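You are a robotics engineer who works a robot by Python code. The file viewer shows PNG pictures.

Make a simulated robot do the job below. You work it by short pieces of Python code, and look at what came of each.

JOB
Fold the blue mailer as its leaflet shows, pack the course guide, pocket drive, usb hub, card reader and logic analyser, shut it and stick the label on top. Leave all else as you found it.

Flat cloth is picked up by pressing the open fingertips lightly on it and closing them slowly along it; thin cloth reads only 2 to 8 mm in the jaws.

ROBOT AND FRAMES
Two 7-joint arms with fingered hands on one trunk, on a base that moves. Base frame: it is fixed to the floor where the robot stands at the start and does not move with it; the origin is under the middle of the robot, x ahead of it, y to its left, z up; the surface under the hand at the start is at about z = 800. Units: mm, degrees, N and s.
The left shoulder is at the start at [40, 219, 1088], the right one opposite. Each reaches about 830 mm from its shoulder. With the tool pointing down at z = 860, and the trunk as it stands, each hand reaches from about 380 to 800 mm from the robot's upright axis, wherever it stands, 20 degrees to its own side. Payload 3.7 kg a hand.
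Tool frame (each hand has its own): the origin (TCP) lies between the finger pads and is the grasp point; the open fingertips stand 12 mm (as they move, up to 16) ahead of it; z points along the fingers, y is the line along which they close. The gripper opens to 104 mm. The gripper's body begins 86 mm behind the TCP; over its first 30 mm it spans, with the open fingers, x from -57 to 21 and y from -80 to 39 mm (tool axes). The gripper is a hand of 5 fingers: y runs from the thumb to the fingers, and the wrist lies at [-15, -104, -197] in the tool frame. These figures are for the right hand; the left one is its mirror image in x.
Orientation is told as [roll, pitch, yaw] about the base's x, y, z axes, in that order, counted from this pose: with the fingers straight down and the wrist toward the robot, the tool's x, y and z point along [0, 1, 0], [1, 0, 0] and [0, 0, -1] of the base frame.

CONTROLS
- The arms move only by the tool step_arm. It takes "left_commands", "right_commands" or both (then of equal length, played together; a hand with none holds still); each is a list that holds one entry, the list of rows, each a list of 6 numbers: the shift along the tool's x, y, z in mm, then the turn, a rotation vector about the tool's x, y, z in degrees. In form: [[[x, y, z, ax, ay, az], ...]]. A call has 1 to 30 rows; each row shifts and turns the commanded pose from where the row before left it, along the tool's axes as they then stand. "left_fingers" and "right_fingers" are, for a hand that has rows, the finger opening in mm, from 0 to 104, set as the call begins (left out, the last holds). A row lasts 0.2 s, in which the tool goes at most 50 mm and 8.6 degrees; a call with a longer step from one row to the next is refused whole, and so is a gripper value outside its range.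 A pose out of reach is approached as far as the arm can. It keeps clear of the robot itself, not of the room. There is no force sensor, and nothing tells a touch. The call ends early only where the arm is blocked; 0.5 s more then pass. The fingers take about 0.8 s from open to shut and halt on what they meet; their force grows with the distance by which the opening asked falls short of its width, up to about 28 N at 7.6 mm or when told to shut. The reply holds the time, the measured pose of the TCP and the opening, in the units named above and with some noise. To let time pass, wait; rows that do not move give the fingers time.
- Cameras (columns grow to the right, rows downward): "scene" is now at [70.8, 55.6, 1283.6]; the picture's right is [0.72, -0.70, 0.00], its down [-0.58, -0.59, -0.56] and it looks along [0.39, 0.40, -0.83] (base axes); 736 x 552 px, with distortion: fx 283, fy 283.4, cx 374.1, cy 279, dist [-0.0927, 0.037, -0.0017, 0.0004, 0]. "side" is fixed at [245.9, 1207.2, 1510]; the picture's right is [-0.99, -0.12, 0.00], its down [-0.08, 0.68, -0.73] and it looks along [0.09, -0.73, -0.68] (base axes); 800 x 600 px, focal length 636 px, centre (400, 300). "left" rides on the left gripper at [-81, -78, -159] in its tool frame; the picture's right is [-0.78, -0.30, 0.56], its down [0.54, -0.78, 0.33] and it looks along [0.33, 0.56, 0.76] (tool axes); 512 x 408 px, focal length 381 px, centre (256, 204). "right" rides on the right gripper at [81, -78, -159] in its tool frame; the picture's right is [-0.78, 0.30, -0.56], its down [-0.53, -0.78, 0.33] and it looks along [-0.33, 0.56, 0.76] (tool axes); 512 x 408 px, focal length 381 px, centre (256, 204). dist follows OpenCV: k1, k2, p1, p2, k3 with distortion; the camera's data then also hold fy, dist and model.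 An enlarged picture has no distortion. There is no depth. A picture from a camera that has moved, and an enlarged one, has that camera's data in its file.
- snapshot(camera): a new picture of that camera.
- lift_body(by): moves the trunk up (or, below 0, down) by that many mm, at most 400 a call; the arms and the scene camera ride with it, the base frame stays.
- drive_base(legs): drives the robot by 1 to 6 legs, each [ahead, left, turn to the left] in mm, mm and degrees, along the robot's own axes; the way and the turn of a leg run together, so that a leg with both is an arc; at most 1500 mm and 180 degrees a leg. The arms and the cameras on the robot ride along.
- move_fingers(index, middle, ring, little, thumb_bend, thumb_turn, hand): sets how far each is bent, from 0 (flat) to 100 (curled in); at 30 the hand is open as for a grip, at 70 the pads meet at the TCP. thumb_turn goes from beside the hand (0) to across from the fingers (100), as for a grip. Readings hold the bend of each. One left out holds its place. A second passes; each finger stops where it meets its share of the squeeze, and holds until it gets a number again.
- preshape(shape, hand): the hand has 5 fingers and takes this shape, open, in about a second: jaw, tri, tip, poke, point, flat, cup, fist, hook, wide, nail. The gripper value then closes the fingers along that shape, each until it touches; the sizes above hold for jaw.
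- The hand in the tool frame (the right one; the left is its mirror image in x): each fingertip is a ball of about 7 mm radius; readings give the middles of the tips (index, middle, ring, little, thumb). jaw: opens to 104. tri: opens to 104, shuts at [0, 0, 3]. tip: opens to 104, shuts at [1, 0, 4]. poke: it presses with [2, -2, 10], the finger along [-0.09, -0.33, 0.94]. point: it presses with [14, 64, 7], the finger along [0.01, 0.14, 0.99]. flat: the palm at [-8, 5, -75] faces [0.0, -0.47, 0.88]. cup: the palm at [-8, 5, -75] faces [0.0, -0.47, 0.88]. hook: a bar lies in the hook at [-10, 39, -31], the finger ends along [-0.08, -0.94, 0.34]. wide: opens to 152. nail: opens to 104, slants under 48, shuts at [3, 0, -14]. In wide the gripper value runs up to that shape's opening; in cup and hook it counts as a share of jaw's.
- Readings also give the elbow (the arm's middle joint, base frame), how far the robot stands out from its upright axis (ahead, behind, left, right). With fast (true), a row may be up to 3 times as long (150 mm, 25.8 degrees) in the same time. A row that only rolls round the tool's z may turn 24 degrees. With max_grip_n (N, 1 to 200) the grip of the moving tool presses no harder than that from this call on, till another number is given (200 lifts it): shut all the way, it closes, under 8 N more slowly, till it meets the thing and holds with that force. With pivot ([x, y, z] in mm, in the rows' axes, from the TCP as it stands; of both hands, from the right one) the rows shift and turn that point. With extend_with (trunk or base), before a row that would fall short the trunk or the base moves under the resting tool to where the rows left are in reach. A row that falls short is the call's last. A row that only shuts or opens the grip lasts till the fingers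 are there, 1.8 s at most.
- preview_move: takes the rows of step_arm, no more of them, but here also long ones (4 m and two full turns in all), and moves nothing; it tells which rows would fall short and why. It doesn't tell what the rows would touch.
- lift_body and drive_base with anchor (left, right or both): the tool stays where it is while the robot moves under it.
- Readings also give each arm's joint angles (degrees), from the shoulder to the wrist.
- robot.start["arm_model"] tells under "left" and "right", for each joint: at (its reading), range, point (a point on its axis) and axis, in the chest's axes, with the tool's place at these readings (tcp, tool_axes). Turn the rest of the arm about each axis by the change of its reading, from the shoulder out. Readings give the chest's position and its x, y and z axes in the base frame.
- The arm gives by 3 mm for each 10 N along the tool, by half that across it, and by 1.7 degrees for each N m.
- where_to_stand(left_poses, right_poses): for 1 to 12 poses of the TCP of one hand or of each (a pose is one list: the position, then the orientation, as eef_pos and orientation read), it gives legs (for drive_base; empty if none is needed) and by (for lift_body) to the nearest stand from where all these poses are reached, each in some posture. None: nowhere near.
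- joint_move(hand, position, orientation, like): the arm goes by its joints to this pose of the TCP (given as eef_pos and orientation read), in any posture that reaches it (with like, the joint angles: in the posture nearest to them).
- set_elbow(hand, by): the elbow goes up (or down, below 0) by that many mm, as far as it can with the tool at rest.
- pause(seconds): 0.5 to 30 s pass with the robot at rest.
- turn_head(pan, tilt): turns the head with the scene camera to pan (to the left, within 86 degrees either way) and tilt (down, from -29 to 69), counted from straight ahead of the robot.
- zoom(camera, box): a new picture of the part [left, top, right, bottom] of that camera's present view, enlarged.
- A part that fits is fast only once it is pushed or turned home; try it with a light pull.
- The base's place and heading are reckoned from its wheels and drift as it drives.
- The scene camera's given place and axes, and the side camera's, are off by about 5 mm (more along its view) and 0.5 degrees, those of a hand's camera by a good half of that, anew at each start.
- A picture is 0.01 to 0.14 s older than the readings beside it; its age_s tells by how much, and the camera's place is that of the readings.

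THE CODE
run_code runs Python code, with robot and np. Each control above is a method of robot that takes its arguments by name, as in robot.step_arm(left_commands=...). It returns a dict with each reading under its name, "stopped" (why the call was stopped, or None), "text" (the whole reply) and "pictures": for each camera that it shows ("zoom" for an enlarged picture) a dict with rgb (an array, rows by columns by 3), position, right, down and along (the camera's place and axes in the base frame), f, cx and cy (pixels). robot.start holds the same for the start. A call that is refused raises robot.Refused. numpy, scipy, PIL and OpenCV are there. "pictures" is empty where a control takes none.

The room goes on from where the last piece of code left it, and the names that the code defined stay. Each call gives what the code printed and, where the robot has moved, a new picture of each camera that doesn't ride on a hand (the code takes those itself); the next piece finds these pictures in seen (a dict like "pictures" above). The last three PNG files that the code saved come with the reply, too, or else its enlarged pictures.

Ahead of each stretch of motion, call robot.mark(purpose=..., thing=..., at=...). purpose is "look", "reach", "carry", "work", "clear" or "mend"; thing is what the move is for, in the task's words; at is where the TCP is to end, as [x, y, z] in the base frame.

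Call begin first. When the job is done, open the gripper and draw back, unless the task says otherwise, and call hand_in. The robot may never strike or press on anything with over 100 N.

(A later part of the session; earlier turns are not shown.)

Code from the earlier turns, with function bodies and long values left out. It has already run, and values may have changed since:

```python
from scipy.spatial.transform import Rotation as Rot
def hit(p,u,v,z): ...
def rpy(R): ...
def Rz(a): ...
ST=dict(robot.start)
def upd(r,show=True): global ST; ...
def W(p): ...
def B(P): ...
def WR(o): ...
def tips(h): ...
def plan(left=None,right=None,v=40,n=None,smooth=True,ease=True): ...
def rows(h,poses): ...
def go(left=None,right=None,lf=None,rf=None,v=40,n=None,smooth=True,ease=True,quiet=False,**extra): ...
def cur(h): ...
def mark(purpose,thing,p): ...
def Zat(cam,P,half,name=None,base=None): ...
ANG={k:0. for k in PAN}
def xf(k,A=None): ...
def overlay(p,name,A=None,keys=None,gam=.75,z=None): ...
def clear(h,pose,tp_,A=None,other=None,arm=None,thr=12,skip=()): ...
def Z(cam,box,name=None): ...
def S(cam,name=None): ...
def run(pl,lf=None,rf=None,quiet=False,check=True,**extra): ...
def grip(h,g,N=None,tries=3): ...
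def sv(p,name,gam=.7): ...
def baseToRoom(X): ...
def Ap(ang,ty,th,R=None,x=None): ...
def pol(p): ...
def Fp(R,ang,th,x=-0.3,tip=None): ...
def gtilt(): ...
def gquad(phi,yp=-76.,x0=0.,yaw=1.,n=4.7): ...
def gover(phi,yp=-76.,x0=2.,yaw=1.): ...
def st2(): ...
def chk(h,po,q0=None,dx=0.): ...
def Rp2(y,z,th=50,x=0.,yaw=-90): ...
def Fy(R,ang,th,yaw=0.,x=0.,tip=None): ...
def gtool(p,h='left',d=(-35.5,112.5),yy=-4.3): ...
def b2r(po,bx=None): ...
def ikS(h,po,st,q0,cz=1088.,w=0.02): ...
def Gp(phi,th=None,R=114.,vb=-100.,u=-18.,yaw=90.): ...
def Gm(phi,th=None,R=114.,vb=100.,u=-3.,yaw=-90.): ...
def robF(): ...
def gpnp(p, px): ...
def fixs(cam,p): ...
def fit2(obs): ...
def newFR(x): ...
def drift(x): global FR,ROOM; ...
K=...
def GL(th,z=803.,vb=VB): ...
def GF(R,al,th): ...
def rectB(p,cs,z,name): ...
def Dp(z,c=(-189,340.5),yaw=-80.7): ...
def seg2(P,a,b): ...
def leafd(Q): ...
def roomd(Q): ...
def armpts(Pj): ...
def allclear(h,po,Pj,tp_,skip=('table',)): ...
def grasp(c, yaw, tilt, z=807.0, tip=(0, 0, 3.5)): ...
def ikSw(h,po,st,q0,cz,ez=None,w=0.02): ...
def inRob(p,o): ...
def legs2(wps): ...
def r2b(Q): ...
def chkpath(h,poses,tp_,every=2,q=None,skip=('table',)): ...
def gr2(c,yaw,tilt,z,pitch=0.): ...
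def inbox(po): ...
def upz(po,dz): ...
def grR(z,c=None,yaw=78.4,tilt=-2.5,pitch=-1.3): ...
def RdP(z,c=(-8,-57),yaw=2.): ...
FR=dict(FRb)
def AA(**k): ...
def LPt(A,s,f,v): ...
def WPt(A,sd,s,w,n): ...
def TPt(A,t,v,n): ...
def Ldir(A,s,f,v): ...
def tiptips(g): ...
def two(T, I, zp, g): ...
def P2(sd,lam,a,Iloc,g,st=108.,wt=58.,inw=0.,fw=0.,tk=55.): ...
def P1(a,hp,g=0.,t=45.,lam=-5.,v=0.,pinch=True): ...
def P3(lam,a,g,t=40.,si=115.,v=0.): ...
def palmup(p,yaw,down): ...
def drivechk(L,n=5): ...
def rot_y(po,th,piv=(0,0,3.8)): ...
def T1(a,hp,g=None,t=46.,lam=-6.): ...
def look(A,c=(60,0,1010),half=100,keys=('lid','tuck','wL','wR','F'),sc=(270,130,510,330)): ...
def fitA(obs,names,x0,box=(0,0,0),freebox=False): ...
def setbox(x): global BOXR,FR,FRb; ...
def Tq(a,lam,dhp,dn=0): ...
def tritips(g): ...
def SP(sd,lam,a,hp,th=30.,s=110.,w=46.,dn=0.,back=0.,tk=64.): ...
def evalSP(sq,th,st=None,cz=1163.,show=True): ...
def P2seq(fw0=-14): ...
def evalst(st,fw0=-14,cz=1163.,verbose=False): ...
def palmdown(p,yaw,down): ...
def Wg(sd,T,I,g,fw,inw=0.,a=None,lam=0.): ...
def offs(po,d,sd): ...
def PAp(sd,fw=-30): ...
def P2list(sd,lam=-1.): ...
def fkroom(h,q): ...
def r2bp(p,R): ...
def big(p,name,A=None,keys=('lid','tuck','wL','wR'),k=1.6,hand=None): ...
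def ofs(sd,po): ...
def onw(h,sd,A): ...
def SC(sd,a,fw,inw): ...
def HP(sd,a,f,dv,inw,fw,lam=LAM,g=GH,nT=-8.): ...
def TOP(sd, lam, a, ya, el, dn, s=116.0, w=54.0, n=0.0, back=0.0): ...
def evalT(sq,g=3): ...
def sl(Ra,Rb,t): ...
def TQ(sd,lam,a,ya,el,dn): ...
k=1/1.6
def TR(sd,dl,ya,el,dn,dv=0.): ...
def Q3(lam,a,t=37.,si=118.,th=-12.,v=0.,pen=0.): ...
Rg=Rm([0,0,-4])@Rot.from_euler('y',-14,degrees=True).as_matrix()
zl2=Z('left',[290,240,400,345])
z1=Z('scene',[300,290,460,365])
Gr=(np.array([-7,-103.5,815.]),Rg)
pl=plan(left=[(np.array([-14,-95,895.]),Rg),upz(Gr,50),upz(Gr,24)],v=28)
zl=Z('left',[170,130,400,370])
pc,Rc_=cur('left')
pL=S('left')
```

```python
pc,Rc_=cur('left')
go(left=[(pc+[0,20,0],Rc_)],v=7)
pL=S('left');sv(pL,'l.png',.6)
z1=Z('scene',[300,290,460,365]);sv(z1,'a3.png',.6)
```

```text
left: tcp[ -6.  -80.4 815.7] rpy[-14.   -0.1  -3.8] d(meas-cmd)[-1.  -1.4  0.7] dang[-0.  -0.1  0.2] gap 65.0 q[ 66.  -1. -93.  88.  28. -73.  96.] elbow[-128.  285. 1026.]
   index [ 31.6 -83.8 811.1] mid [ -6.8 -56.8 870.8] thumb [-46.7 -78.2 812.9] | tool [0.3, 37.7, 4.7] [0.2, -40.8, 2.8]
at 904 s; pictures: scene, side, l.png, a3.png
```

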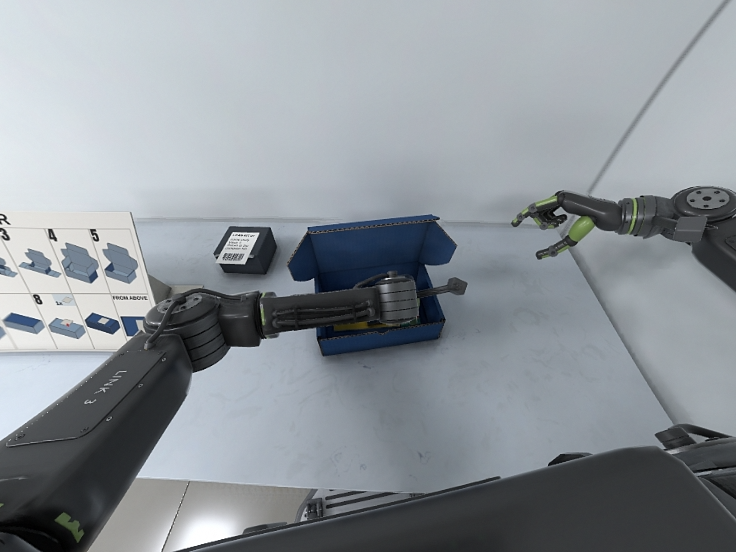

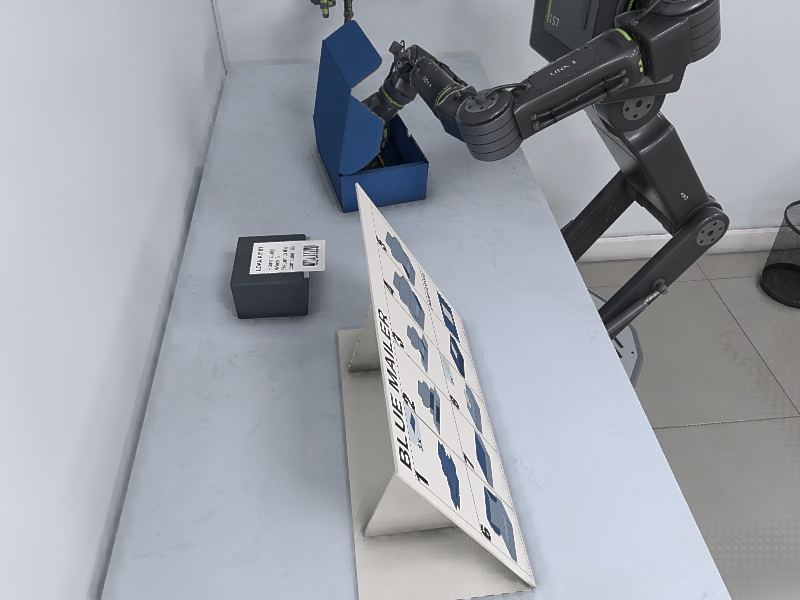

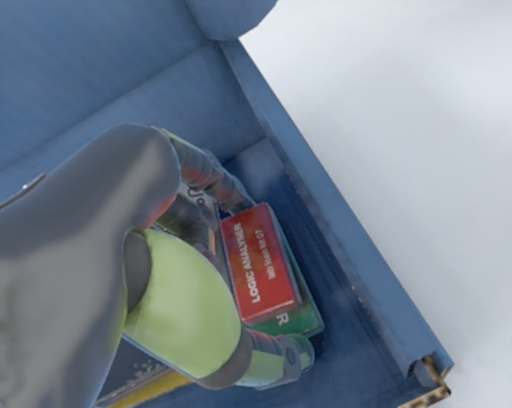

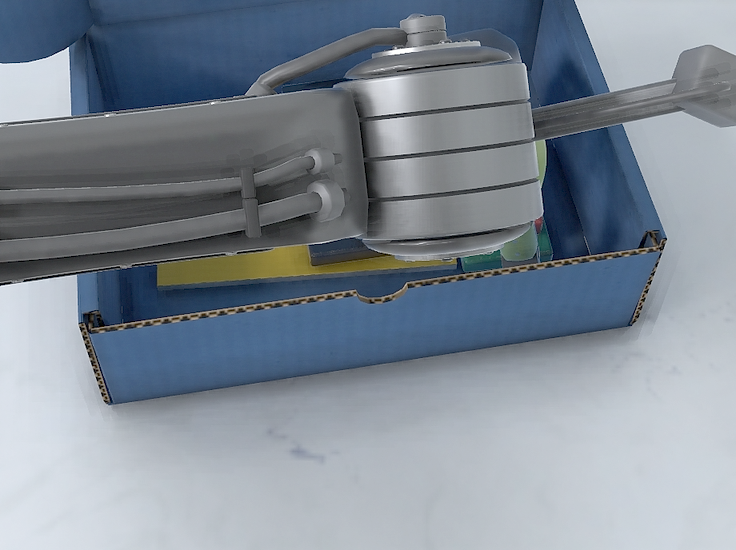

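```python
setbox([1.0,1.5,0.1])
def PB(sd,lam,a,inw,fw,g=58.,nT=-8.5,fI=-13.,sI=138.,sT=113.,wT=56.,tk=45.):
    A=AA(lid=lam,wL=a,wR=a,tuck=tk);sg=1 if sd=='L' else -1
    T=WPt(A,sd,sT,wT,nT);I=LPt(A,sI,fI,0);I[1]=T[1];dv=np.sqrt(max((g+14.6)**2-np.sum((I-T)**2),0));I[1]=T[1]-sg*dv
    return two(T,I,Ldir(A,-1,np.tan(np.radians(fw)),-sg*np.tan(np.radians(inw))),g),A,abs(I[1])-114.5
SB=[((11,48,38,-8),dict(nT=-24,fI=-24,sI=146)),((11,49,38,-6),dict()),((12,70,38,-2),dict(fI=-12)),((12,86,37,0),dict(fI=-11)),((13,99,36,2),dict(fI=-9,sI=136)),((30,98,36,14),dict(fI=-8,sI=136)),((51,96,36,28),dict(fI=-8,sI=134))]
for a_,kw in SB:
    po,A,dv=PB('L',*a_,**kw);print(a_,'dv%.0f'%dv,po[0].round(),rpy(po[1]).round(),'wr',(po[0]+po[1]@[15,-104,-197]).round(),clear('left',po,tiptips(58),A,thr=10,skip=('floor',)))
HB={sd:PB(sd,*SB[0][0],**SB[0][1])[0] for sd in'LR'}
pc,Rc_=cur('left');pr,Rr_=cur('right')
wl=[(pc+[-3,0,45],Rc_),(np.array([-28,-55,915.]),Rc_),(np.array([-55,50,945.]),sl(Rc_,HB['L'][1],.15)),(np.array([-40,175,975.]),sl(Rc_,HB['L'][1],.4)),(np.array([12,212,1000.]),sl(Rc_,HB['L'][1],.8)),HB['L']]
wr=[(np.array([25,-215,1010.]),sl(Rr_,HB['R'][1],.6)),HB['R']]
pl=plan(left=wl,right=wr,v=42);n=len(pl['left']);print(n)
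for i in range(n):
    o={h:(B(pl[h][i][0]),Rz(-FR['Y'])@pl[h][i][1]) for h in pl}
    print(i,o['left'][0].round(),clear('left',o['left'],tiptips(80),AA(),other=('right',o['right'],tiptips(58)),thr=15,skip=('floor',)),clear('right',o['right'],tiptips(58),AA(),thr=15,skip=('floor',)))
for h,sd in(('left','L'),('right','R')):
    ps=pl[h]+[(W(p),WR(R)) for p,R in[PB(sd,*a_,**kw)[0] for a_,kw in SB[1:]]]
    print(h,robot.preview_move(**{h+'_commands':[rows(h,ps)]})['text'][:250]);chkpath(h,ps,tiptips(58),every=4)
```

```text
box in room [ 29.9 -25.2  10.9]
(11, 48, 38, -8) dv14 [  56.  151. 1008.] [-15. -35. -44.] wr [ -36.  332. 1101.] {}
(11, 49, 38, -6) dv-4 [  46.  136. 1003.] [-15. -28. -47.] wr [ -29.  311. 1119.] {'wL:thumbtip': 0, 'wL:thumb': 1, 'lid:indextip': 4, 'lid:index': 6, 'wL:indextip': 6, 'wL:index': 7, 'tuck:index': 9}
(12, 70, 38, -2) dv-2 [  37.  129. 1000.] [-27. -31. -28.] wr [ -71.  302. 1092.] {'wL:thumbtip': 0, 'lid:indextip': 3, 'wL:thumb': 3, 'lid:index': 5, 'wL:indextip': 5, 'wL:index': 6}
(12, 86, 37, 0) dv-4 [ 33. 121. 999.] [-33. -32. -15.] wr [-101.  281. 1079.] {'wL:thumbtip': 0, 'lid:indextip': 3, 'wL:thumb': 3, 'lid:index': 4, 'wL:indextip': 5, 'wL:index': 6, 'tuck:index': 9}
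(13, 99, 36, 2) dv-21 [ 30. 106. 997.] [-30. -31. -19.] wr [ -95.  269. 1084.] {'wL:thumbtip': 0, 'lid:indextip': 1, 'lid:middle': 2, 'lid:index': 2, 'wL:middle': 2, 'tuck:index': 4, 'wL:thumb': 4, 'tuck:middle': 6, 'wL:index': 10}
(30, 98, 36, 14) dv-23 [ -3. 105. 977.] [-25. -46. -28.] wr [-131.  282. 1022.] {'lid:indextip': -1, 'wL:thumbtip': 0, 'wL:middle': 1, 'lid:middle': 2, 'lid:index': 2, 'tuck:index': 4, 'wL:thumb': 5, 'tuck:middle': 6}
(51, 96, 36, 28) dv-23 [-31. 106. 940.] [ -8. -61. -46.] wr [-150.  295.  943.] {'lid:indextip': -1, 'wL:thumbtip': 0, 'lid:index': 2, 'wL:middle': 3, 'lid:middle': 4, 'wL:thumb': 5, 'tuck:index': 6}
15
0 [ -7. -81. 832.] {'F:thumb': 14} {}
1 [-10. -80. 865.] {'F:thumb': 14} {}
2 [-21. -66. 902.] {} {}
3 [-37. -36. 925.] {} {}
4 [-48.   3. 935.] {} {}
5 [-55.  43. 943.] {} {}
6 [-54.  84. 953.] {} {}
7 [-51. 124. 962.] {} {}
8 [-44. 164. 971.] {'wL:index': 3, 'wL:indextip': 8} {}
9 [-30. 191. 982.] {'wL:indextip': 3, 'wL:index': 5} {}
10 [-10. 209. 992.] {} {}
11 [ 10. 213. 999.] {} {}
12 [  35.  187. 1005.] {} {}
13 [  50.  162. 1008.] {} {}
14 [  56.  151. 1008.] {'wL:thumbtip': 15} {}
left every row is in reach
left fingertips at the last pose, as now bent (base frame): [[404.0, 147.0, 971.0], [344.0, 192.0, 966.0], [346.0, 209.0, 965.0], [348.0, 222.0, 966.0], [368.0, 163.0, 903.0]]
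0 [  39. -106.  832.] e0 [64, 0, -88, 90, 27, -76, 93] elb [-155.  225. 1022.] {'hand-boxwalls': 17, 'hand-lid': 32, 'arm-boxwalls': 90}
4 [-18. -31. 935.] e0 [77, 17, -86, 119, 38, -84, 97] elb [-159.  319. 1090.] {'hand-boxwalls': 41, 'hand-lid': 74, 'arm-leaflet': 165}
8 [-44. 128. 971.] e0 [71, 58, -76, 136, 44, -56, 72] elb [-319.  474. 1105.] {'hand-lid': 76, 'hand-boxwalls': 84, 'hand-disp': 195}
12 [  29.  165. 1005.] e0 [66, 62, -71, 114, 92, -22, 1] elb [-343.  482. 1100.] {'hand-lid': 12, 'hand-boxwalls': 120, 'hand-leaflet': 143}
16 [  41.  108. 1000.] e0 [56, 52, -62, 116, 57, -28, 40] elb [-311.  455. 1052.] {'hand-lid': 2, 'hand-boxwalls': 91, 'arm-lid': 148}
20 [-21.  73. 940.] e0 [15, 45, -44, 119, 1, 5, 45] elb [-411.  409.  937.] {'hand-boxwalls': 15, 'hand-lid': 82, 'arm-table': 89}
right every row is in reach
right fingertips at the last pose, as now bent (base frame): [[475.0, -20.0, 972.0], [469.0, -84.0, 961.0], [483.0, -97.0, 961.0], [492.0, -105.0, 962.0], [462.0, -55.0, 907.0]]
0 [  75. -309. 1010.] e0 [5, 64, 14, 92, 123, -70, -39] elb [-259. -518. 1023.] {'hand-lid': 95, 'arm-table': 155, 'hand-boxwalls': 192}
4 [  86. -266. 1010.] e0 [15, 52, 14, 95, 109, -75, -33] elb [-231. -476.  975.] {'hand-lid': 52, 'arm-table': 107, 'hand-boxwalls': 165}
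8 [  98. -220. 1010.] e0 [20, 48, 8, 98, 104, -71, -32] elb [-212. -457.  965.] {'hand-lid': 17, 'arm-table': 97, 'hand-boxwalls': 134}
12 [ 110. -174. 1009.] e0 [25, 44, 1, 99, 99, -68, -31] elb [-193. -438.  959.] {'hand-lid': -7, 'arm-table': 91, 'hand-boxwalls': 109}
16 [  90. -145. 1000.] e0 [18, 47, -2, 110, 90, -56, -8] elb [-216. -452.  957.] {'hand-lid': 2, 'arm-table': 89, 'hand-boxwalls': 91}
20 [  20. -136.  940.] e0 [-8, 22, 16, 113, 112, -57, -68] elb [-344. -368.  865.] {'arm-table': 5, 'hand-boxwalls': 15, 'hand-lid': 82}
at 904 s; pictures: scene, side
```

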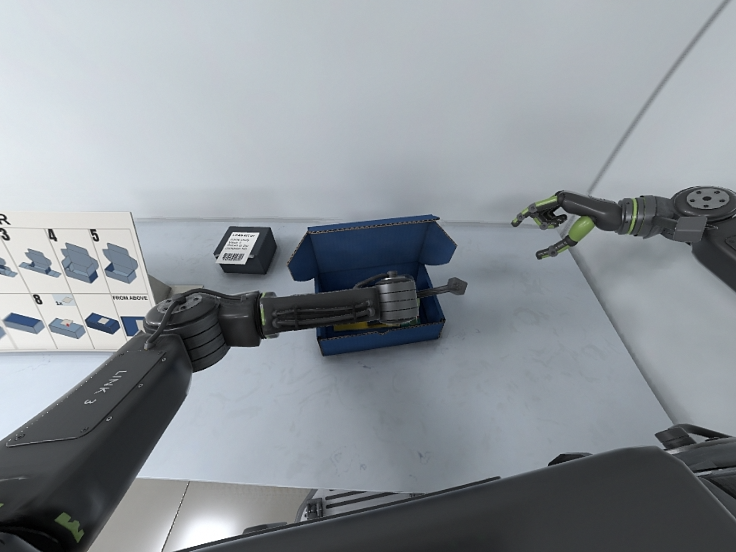

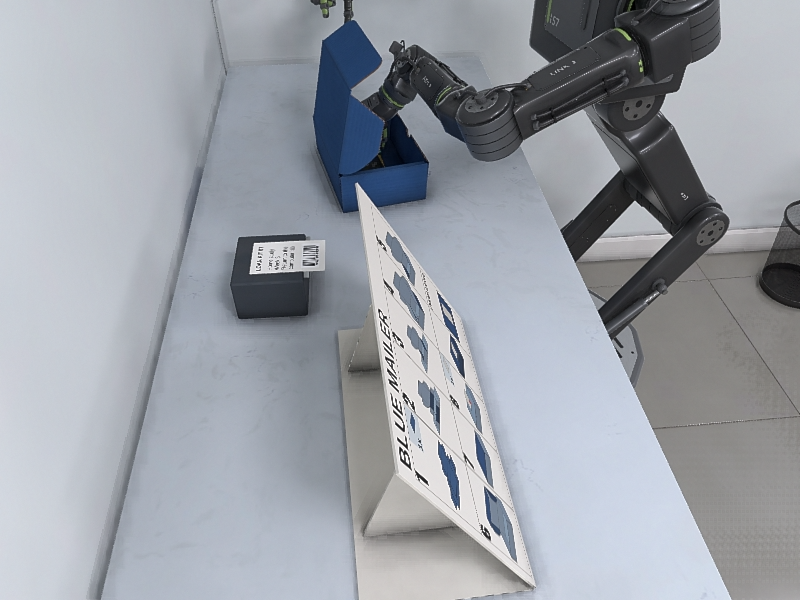

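```python
SB=[((11,48,38,-8),dict(nT=-24,fI=-24,sI=146)),((11,49,38,-6),dict(sI=135)),((12,70,38,-2),dict(fI=-12,sI=133)),((12,86,37,0),dict(fI=-11,sI=133)),((13,99,36,2),dict(fI=-9,sI=136)),((30,98,36,14),dict(fI=-8,sI=137)),((51,96,36,28),dict(fI=-8,sI=137))]
for a_,kw in SB:
    kw['g']=56.;po,A,dv=PB('L',*a_,**kw);print(a_,'dv%.0f'%dv,rpy(po[1]).round(),clear('left',po,tiptips(56),A,thr=6,skip=('floor',)))
HB={sd:PB(sd,*SB[0][0],**SB[0][1])[0] for sd in'LR'}
mark('clear','card reader',pc+[0,0,60])
grip('left',80)
wl=[(pc+[-1,0,45],Rc_),(np.array([-26,-58,915.]),Rc_),(np.array([-58,50,945.]),sl(Rc_,HB['L'][1],.12)),(np.array([-58,188,975.]),sl(Rc_,HB['L'][1],.35)),(np.array([8,230,1000.]),sl(Rc_,HB['L'][1],.8)),HB['L']]
pl=plan(left=wl,right=wr,v=40)
mins=[min(list(clear('left',(B(p),Rz(-FR['Y'])@R),tiptips(80 if i<6 else 56),AA(),thr=30,skip=('floor',)).values())+[30]) for i,(p,R) in enumerate(pl['left'])];print(mins)
if min(mins)>=10:
    mark('reach','blue mailer wings',HB['L'][0])
    run({h:pl[h][:4] for h in pl},quiet=True,max_grip_n=200);run({h:pl[h][4:] for h in pl},lf=56,rf=56)
    onw('left','L',AA());onw('right','R',AA())
    pL=S('left');pR=S('right');big(pL,'l.png',hand='left');big(pR,'r.png',hand='right')
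    zc=Z('scene',[270,190,500,365]);overlay(zc,'b.png',AA(),keys=['lid','tuck','wL','wR','F'])
```

```text
(11, 48, 38, -8) dv17 [-17. -36. -42.] {}
(11, 49, 38, -6) dv-2 [-16. -26. -45.] {'wL:thumbtip': 0, 'wL:thumb': 1, 'lid:indextip': 4, 'wL:indextip': 5}
(12, 70, 38, -2) dv-1 [-28. -27. -26.] {'wL:thumbtip': 0, 'lid:indextip': 3, 'wL:thumb': 3, 'wL:indextip': 5, 'lid:index': 6}
(12, 86, 37, 0) dv-1 [-34. -28. -13.] {'wL:thumbtip': 0, 'lid:indextip': 3, 'wL:thumb': 3, 'lid:index': 4, 'wL:indextip': 4, 'wL:index': 6}
(13, 99, 36, 2) dv-12 [-34. -32. -12.] {'wL:thumbtip': 0, 'lid:indextip': 1, 'lid:index': 2, 'tuck:index': 3, 'wL:thumb': 4, 'wL:index': 5}
(30, 98, 36, 14) dv-15 [-30. -49. -19.] {'lid:indextip': 0, 'wL:thumbtip': 0, 'lid:index': 1, 'tuck:index': 3, 'wL:thumb': 4, 'wL:index': 5}
(51, 96, 36, 28) dv-13 [-17. -68. -35.] {'lid:indextip': 0, 'wL:thumbtip': 0, 'lid:index': 1, 'tuck:index': 4, 'wL:index': 5, 'wL:thumb': 5}
left gap 80.9 t 905.0 [[-0.1, 46.1, 3.9], [9.6, -4.8, -48.0], [25.2, -6.5, -58.0], [36.2, -7.8, -63.3], [-0.3, -48.0, 3.0]]
[15, 16, 19, 30, 30, 30, 30, 30, 30, 23, 29, 30, 30, 30, 30, 20, 15]
left: tcp[  55.2  154.6 1007.3] rpy[-16.8 -36.4 -41.7] d(meas-cmd)[-0.5  2.  -1. ] dang[-0.2 -0.  -0. ] gap 54.2 q[ 76.  56. -84. 110.  94. -13.  -0.] elbow[-238.  559. 1115.]
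   index [  76.8  133.2 1025.2] mid [  48.7  190.3 1038.8] thumb [ 34.3 172.4 983.1] | tool [-0.5, 35.1, 3.9] [0.3, -36.5, 3.2]
right: tcp[  53.9 -153.8 1010.9] rpy[ 15.4 -35.   43.8] d(meas-cmd)[-1.9 -3.   2.6] dang[ 0.2  0.3 -0.4] gap 55.0 q[ 31.  62. -22.  99. 118. -48. -38.] elbow[-313. -411. 1032.]
   index [  75.5 -131.8 1028.2] mid [  48.8 -187.9 1044. ] thumb [  33.9 -172.7  987.6] | tool [0.0, 35.2, 3.6] [-0.7, -35.9, 3.3]
left index(s,w,n) [144.6  -4.5 -29.2] thumb [111.2  58.7 -25.1]
right index(s,w,n) [147.8  -4.9 -27.7] thumb [115.7  58.5 -25.6]
at 909 s; pictures: scene, side, l.png, r.png, b.png
```

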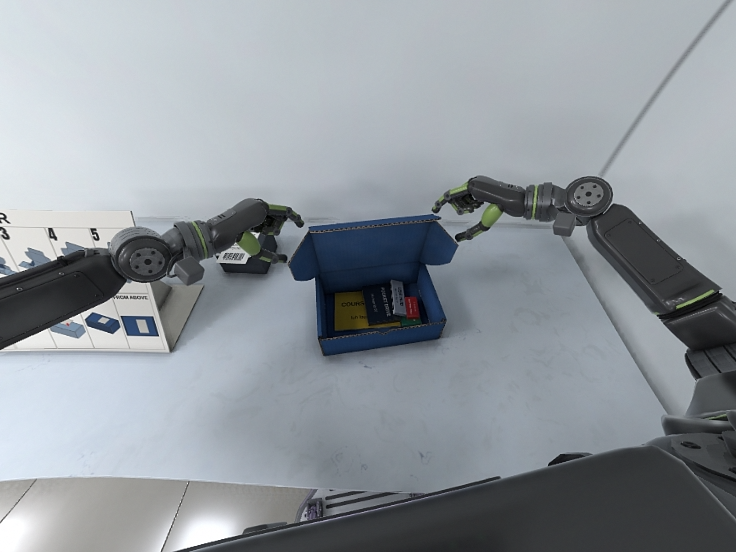

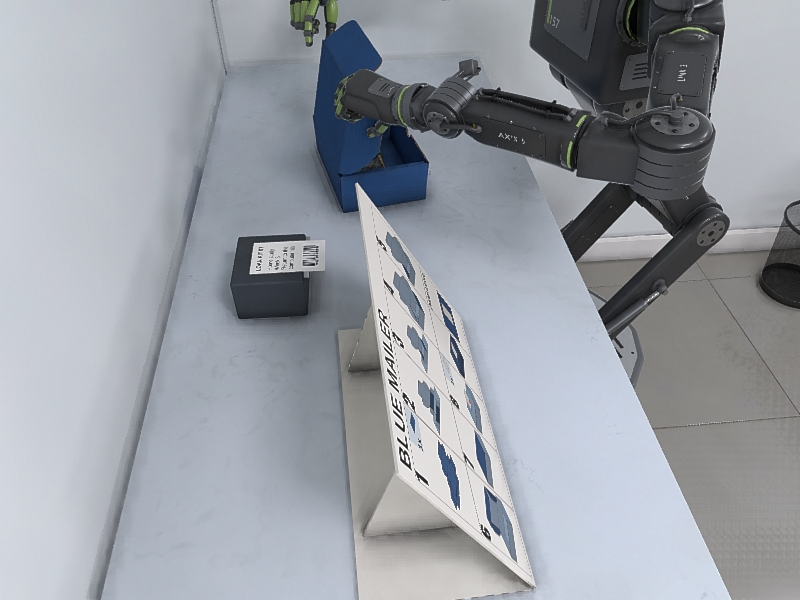

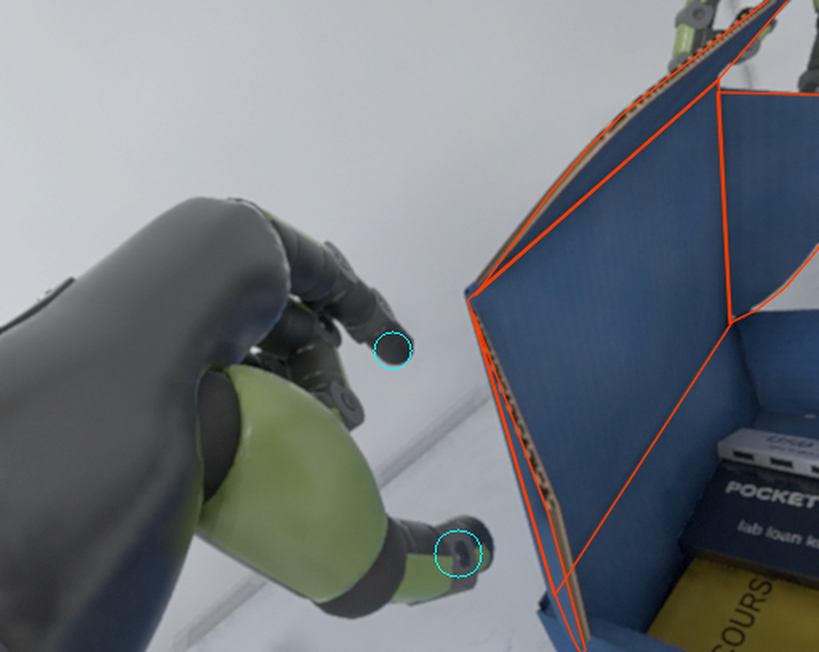

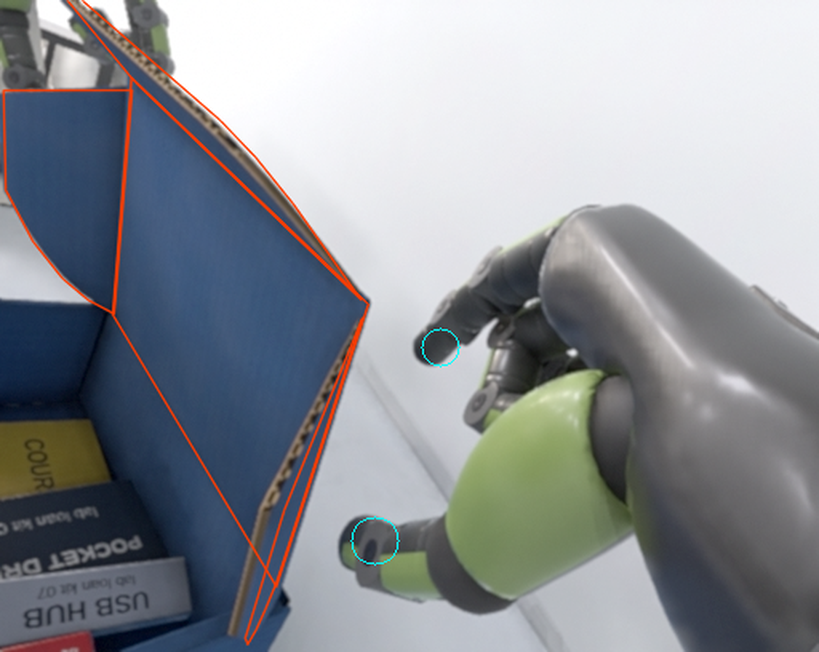

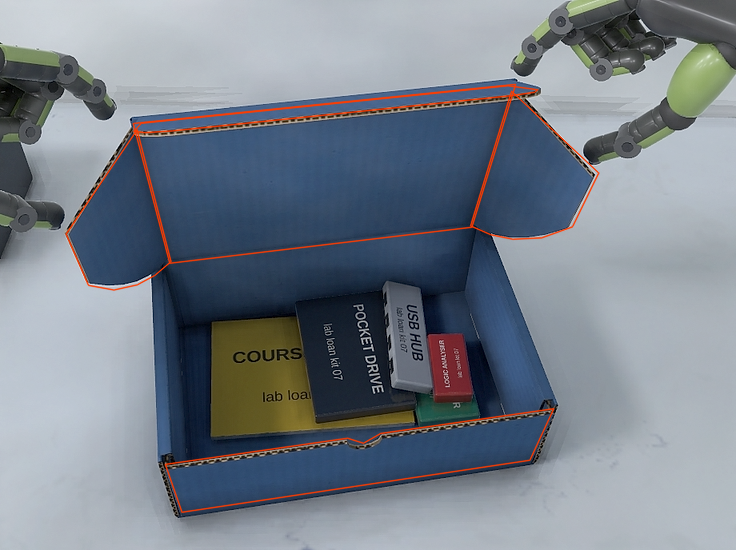

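```python
def PBo(sd,i,d=(0,0,0)):
    a_,kw=SB[i];kw=dict(kw,wT=55.,g=55.);po=PB(sd,*a_,**kw)[0];return po[0]+np.array(d,float)+(np.array([1,1,-2.]) if sd=='R' else np.array([0,-1,0.])),po[1]
mark('work','blue mailer wings',PBo('L',4)[0])
go(left=[PBo('L',i) for i in(1,2,3,4)],right=[PBo('R',i) for i in(1,2,3,4)],v=24)
A=AA(lid=13,wL=96,wR=96);onw('left','L',A);onw('right','R',A)
pL=S('left');pR=S('right');big(pL,'l.png',A,hand='left');big(pR,'r.png',A,hand='right')
zc=Z('scene',[270,190,500,365]);overlay(zc,'b.png',A,keys=['lid','tuck','wL','wR','F'])
```

```text
left: tcp[ 29.7 110.6 998.1] rpy[-34.  -31.9 -11.1] d(meas-cmd)[-0.4  1.2  0.9] dang[-0.1  0.   0.1] gap 57.1 q[ 51.  47. -62. 125.  18. -39.  79.] elbow[-241.  527. 1020.]
   index [  60.   102.  1014.1] mid [  15.   148.  1024.5] thumb [  0.5 114.8 976.4] | tool [-0.5, 35.1, 3.9] [0.3, -36.5, 3.2]
right: tcp[  27.7 -107.6  999.4] rpy[ 33.8 -31.9  11.6] d(meas-cmd)[-3.5  1.8  4.2] dang[-0.  -0.   0.2] gap 57.9 q[ 24.  73. -32. 121.  68. -16.  34.] elbow[-353. -436. 1073.]
   index [  58.1  -99.3 1015.5] mid [  14.1 -144.6 1026.4] thumb [  -0.8 -112.1  977.8] | tool [0.0, 35.2, 3.6] [-0.7, -35.9, 3.3]
left index(s,w,n) [136.6  -7.7  13.4] thumb [113.1  57.   -6.3]
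right index(s,w,n) [138.3  -5.9  15.9] thumb [114.7  58.2  -3.7]
at 912 s; pictures: scene, side, l.png, r.png, b.png
```

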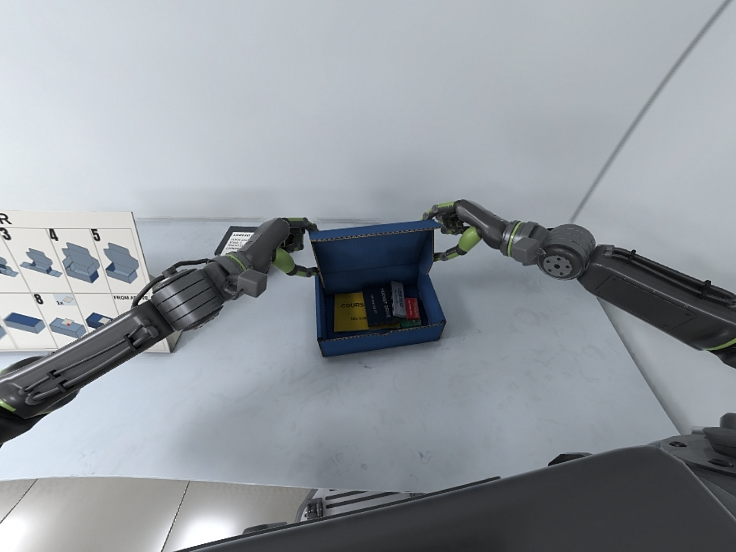

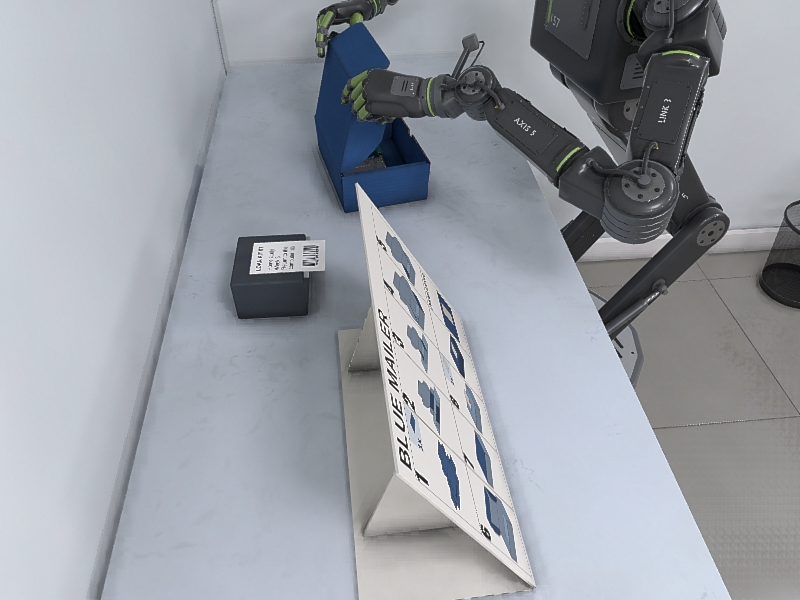

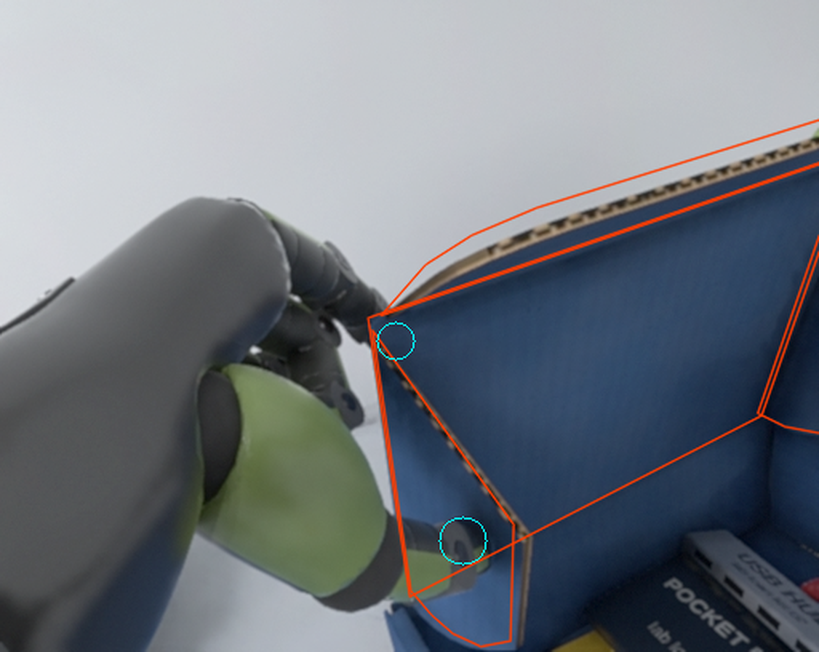

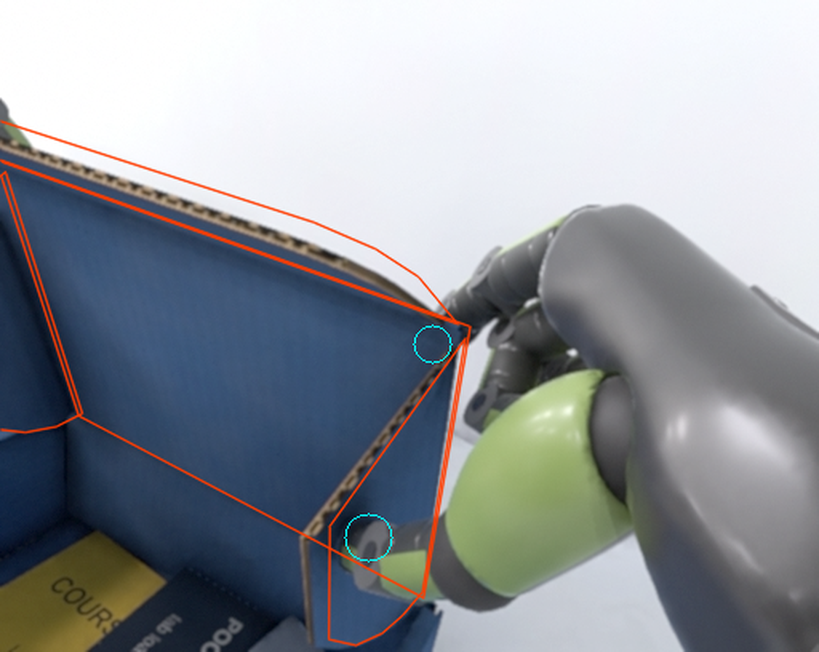

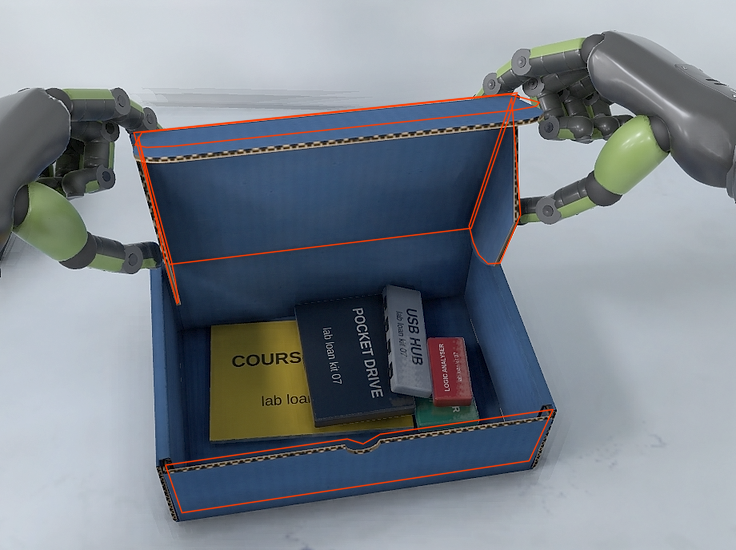

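```python
setbox([-2.,0,0])
def PBr(sd,i):
    p,R=PBo(sd,i);return p+(np.array([1,-2.5,-1.]) if sd=='R' else 0),R
mark('work','blue mailer lid',PBo('L',6)[0])
go(left=[PBr('L',i) for i in(5,6)],right=[PBr('R',i) for i in(5,6)],v=22)
A=AA(lid=51,wL=95,wR=95);onw('left','L',A);onw('right','R',A)
def onl(h,A):
    R_,tt=xf('lid',A);t=((tips(h)-tt)@R_-[158.7,0,801.5]);R2,t2=xf('tuck',A);print(h,'on lid (s,v,f)',t[:3].round(1).tolist(),'thumb on flap (t,v,n)',((tips(h)[4]-t2)@R2-[316.5,0,801.5]).round(1))
onl('left',A);onl('right',A)
pL=S('left');pR=S('right');big(pL,'l.png',A,hand='left');big(pR,'r.png',A,hand='right')
zc=Z('scene',[270,215,500,390]);overlay(zc,'b.png',A,keys=['lid','tuck','F'])
print(baseToRoom(np.array(ST['right_elbow'])),baseToRoom(np.array(ST['left_elbow'])))
```

```text
box in room [ 27.9 -25.6  10.9]
left: tcp[-33.9 112.8 941.2] rpy[-17.1 -67.9 -35.1] d(meas-cmd)[-1.8  1.8  0.7] dang[ 0.  -0.1 -0.2] gap 33.6 q[  0.  31. -28. 117. -36.  14.  73.] elbow[-405.  459.  884.]
   index [-24.  104.2 962. ] mid [-57.8 159.5 955.2] thumb [-39.3 116.7 919.3] | tool [0.0, 24.2, 4.5] [0.7, -22.8, 1.9]
right: tcp[ -32.2 -114.   939. ] rpy[ 17.4 -68.   34.8] d(meas-cmd)[-2.2 -0.5  1.5] dang[ 0.1 -0.1  0.1] gap 34.9 q[  9.  72. -47. 110.  41.  44.  22.] elbow[-379. -435. 1054.]
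   index [ -22.2 -105.3  960.6] mid [ -55.  -159.4  952.4] thumb [ -38.  -117.6  915.8] | tool [0.1, 25.0, 4.4] [-0.4, -24.1, 2.4]
left index(s,w,n) [134.3   3.1  10.1] thumb [119.2  44.6  -6.1]
right index(s,w,n) [132.    2.9   9. ] thumb [115.9  46.5  -7.2]
left on lid (s,v,f) [[134.3, 104.2, 2.2], [156.2, 159.5, 28.9], [149.5, 174.5, 24.3]] thumb on flap (t,v,n) [  4.6 116.7  59.1]
right on lid (s,v,f) [[132.0, -105.3, 2.1], [152.3, -159.4, 29.3], [146.3, -175.7, 26.2]] thumb on flap (t,v,n) [   3.6 -117.6   62.8]
[[-261.7 -524.3 1054.2]] [[-457.   348.7  883.6]]
at 916 s; pictures: scene, side, l.png, r.png, b.png
```

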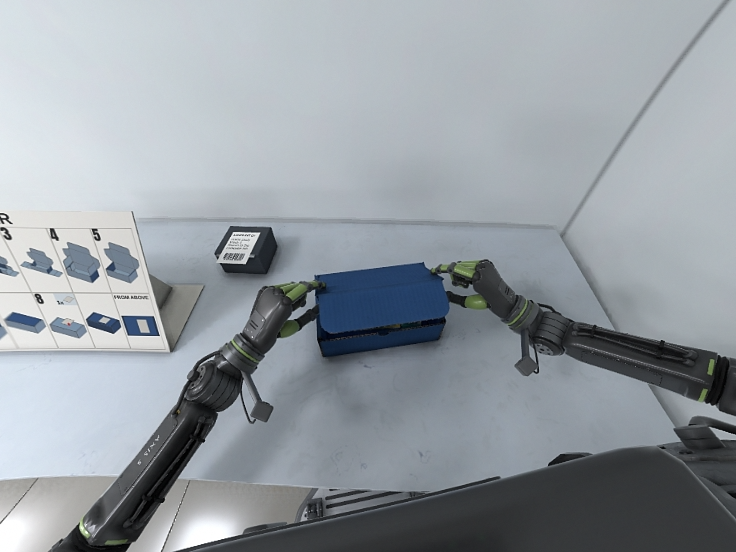

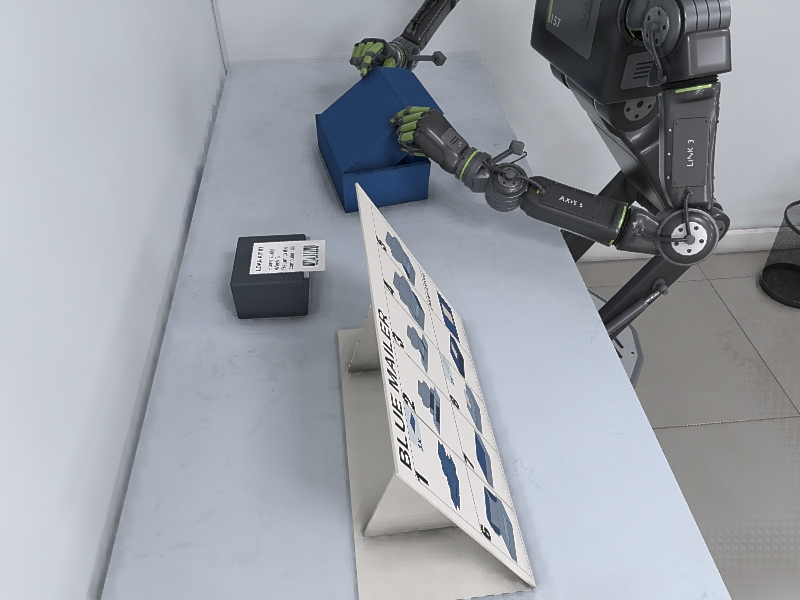

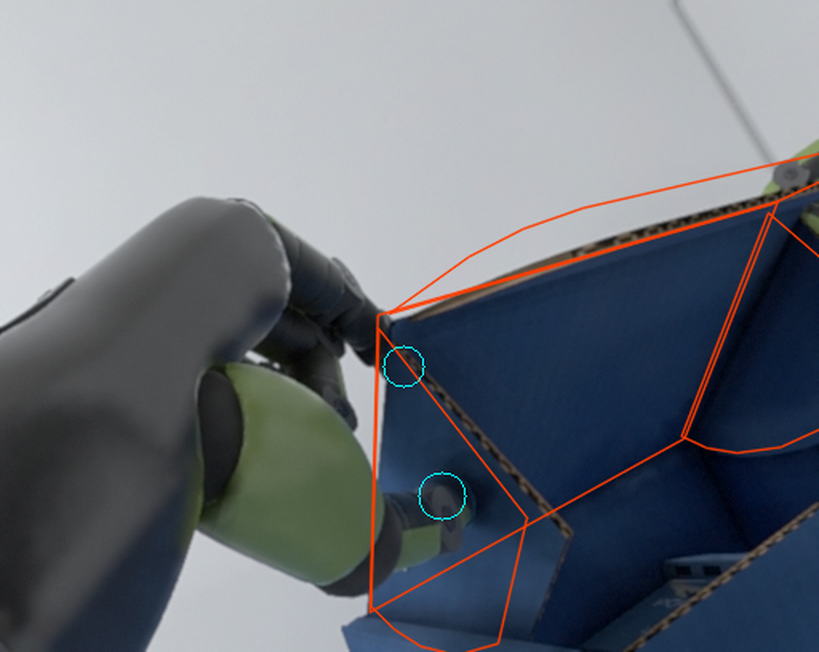

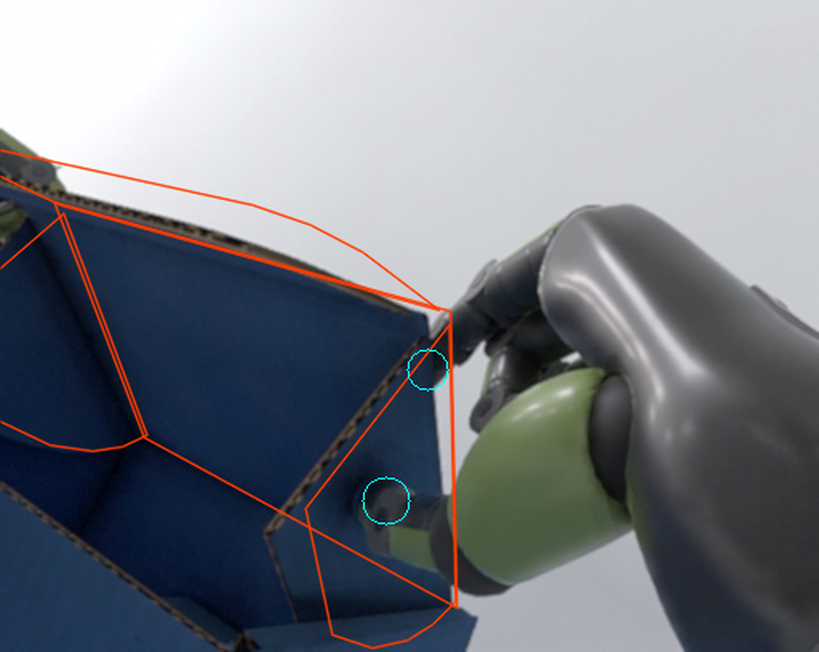

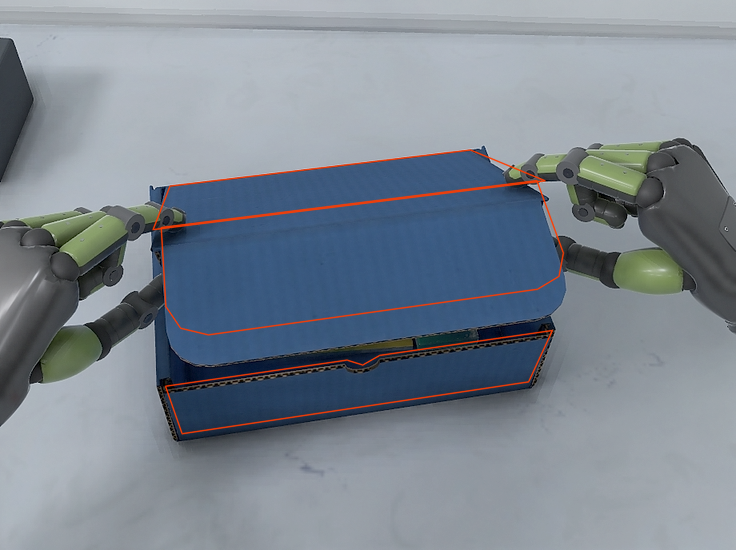

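```python
zs=Zat('side',W([0,0,900]),100);sv(zs,'a2.png')
x=fitA([(zc,(152,243),('lid',320,114.5,800)),(zc,(549,198),('lid',320,-114.5,800)),(zc,(177,441),K['bFL']),(zc,(533,390),K['bFR']),(zc,(149,186),K['tBL']),(zc,(484,146),K['tBR']),(pL,np.array((571,534))*k,('wL',287,184)),(pR,np.array((267,534))*k,('wR',287,-184))],['lid','wL','wR'],[56,97,97],freebox=True)
setbox(x[3:]);ANG.update(lid=float(x[0]),wL=float(x[1]),wR=float(x[2]),tuck=46.);onl('left',AA());onl('right',AA());onw('left','L',AA());onw('right','R',AA())
overlay(zs,'a.png',AA(),keys=['lid','tuck','F'])
def thumboff(h,ang,g,press=0.,inb=0.):
    sg=1 if h=='left' else -1;pc,Rc_=cur(h);it=np.array(ST[h+'_fingertips'][0]);c=pc+Rc_@it
    R=Rot.from_rotvec(np.radians(ang)*Ldir(AA(),1,0,0)*sg).as_matrix()@Rc_
    return c+Ldir(AA(),0,press,-sg*inb)-R@[0,g/2+7.3,4.],R
for h in('left','right'):
    for ang in(-16,16):
        po=thumboff(h,ang,44);print(h,ang,'thumb',(po[0]+po[1]@[0,-29.3,3]).round(),clear(h,po,tiptips(44),AA(wL=88,wR=88),thr=8,skip=('floor',)))
```

```text
['lid', 'wL', 'wR'] [ 54.9 104.8  99.9  -2.    0.9  -0.1] res [ 0.2  2.1 -1.4 -0.4 -2.2  0.7  1.2 -1.2  0.5 -0.5  1.9 -0.3 -0.6 -0.5  0.6 -0.6]
box in room [ 25.8 -25.   10.8]
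left on lid (s,v,f) [[132.7, 103.2, -7.9], [156.4, 158.4, 17.3], [149.5, 173.4, 13.2]] thumb on flap (t,v,n) [ -0.1 115.7  51.7]
right on lid (s,v,f) [[130.0, -106.2, -8.1], [152.0, -160.4, 17.6], [145.7, -176.8, 14.9]] thumb on flap (t,v,n) [  -1.2 -118.6   55.5]
left index(s,w,n) [132.7  -4.7  12.9] thumb [120.6  34.4 -10.3]
right index(s,w,n) [130.   -6.5   9.5] thumb [117.   36.4 -10.5]
left -16 thumb [-36. 129. 912.] {'lid:indextip': 0, 'lid:index': 4, 'wL:thumbtip': 4, 'wL:indextip': 8}
left 16 thumb [-40.  99. 906.] {'wL:thumb': -9, 'lid:indextip': 0, 'lid:index': 2, 'wL:index': 4, 'tuck:index': 7, 'wL:middle': 8, 'wL:indextip': 8}
right -16 thumb [ -33. -134.  910.] {'lid:indextip': 0, 'lid:index': 3, 'wR:indextip': 4, 'wR:index': 6}
right 16 thumb [ -37. -103.  904.] {'wR:thumb': -8, 'lid:indextip': 0, 'lid:index': 2, 'wR:index': 4, 'wR:indextip': 4, 'wR:thumbtip': 4, 'sR:thumb': 5, 'iR:thumb': 6, 'oR:thumb': 7}
at 916 s; pictures: a2.png, a.png
```

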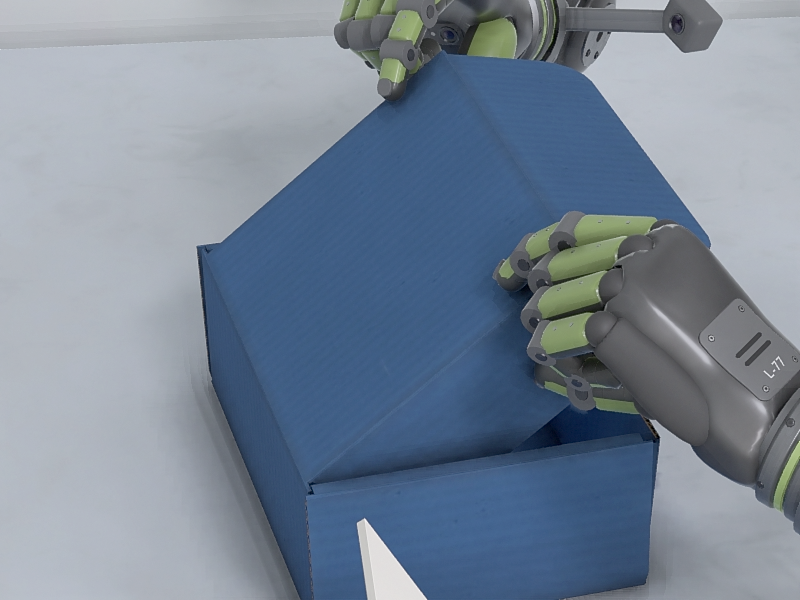

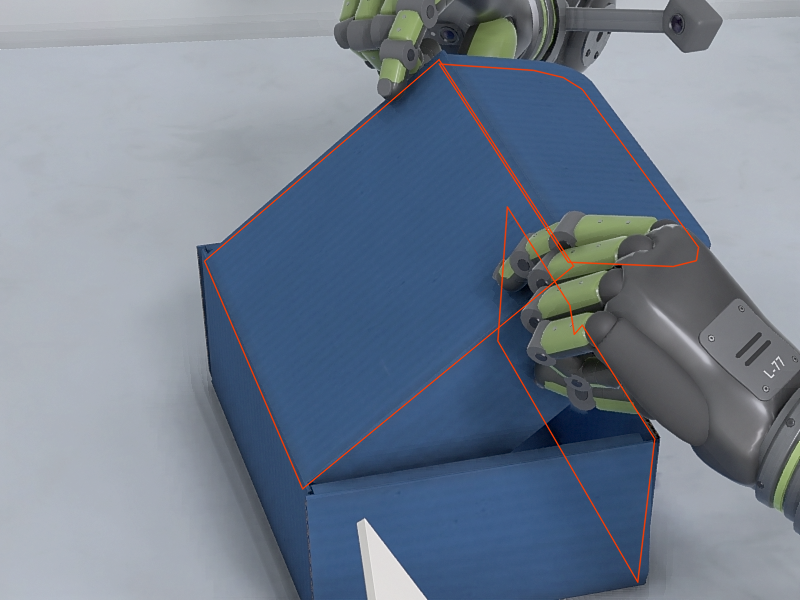

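```python
tl=thumboff('left',-20,44,press=0,inb=1);tr=thumboff('right',-18,44,press=1,inb=4)
mark('work','blue mailer lid',tr[0])
go(left=[tl],right=[tr],lf=44,rf=44,n=4,ease=False)
ANG.update(wL=88.,wR=88.);onl('left',AA());onl('right',AA())
pL=S('left');pR=S('right');big(pL,'l.png',hand='left');big(pR,'r.png',hand='right')
zc=Z('scene',[270,215,500,390]);overlay(zc,'b.png',AA(),keys=['lid','tuck','F'])
```

```text
left: tcp[-29.7 119.9 939. ] rpy[  4.5 -55.1 -65.5] d(meas-cmd)[-0.8  1.3 -0.5] dang[-0.   0.1  0.1] gap 45.3 q[ 24.  51. -49. 117. -37.  12.  86.] elbow[-322.  537.  973.]
   index [-20.8 101.3 961.6] mid [-42.4 159.6 963.4] thumb [-35.4 133.2 912.6] | tool [0.1, 30.3, 4.0] [0.1, -30.0, 3.2]
right: tcp[ -27.2 -118.6  937.5] rpy[ -2.9 -56.4  63.3] d(meas-cmd)[-0.   0.5  1.5] dang[-0.   0.3 -0.1] gap 46.3 q[ 24.  77. -54. 108.  18.  39.  43.] elbow[-360. -445. 1087.]
   index [ -16.6 -101.4  959.7] mid [ -39.3 -158.4  959.7] thumb [ -32.8 -131.   910.8] | tool [-1.5, 29.6, 4.5] [-0.4, -29.8, 3.5]
left on lid (s,v,f) [[131.3, 101.3, -8.4], [149.9, 159.6, 2.6], [143.0, 175.1, -5.7]] thumb on flap (t,v,n) [ -1.  133.2  58.7]
right on lid (s,v,f) [[126.8, -101.4, -9.2], [145.4, -158.4, 3.8], [139.8, -175.2, -3.9]] thumb on flap (t,v,n) [  -3.2 -131.    61. ]
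at 917 s; pictures: scene, side, l.png, r.png, b.png
```

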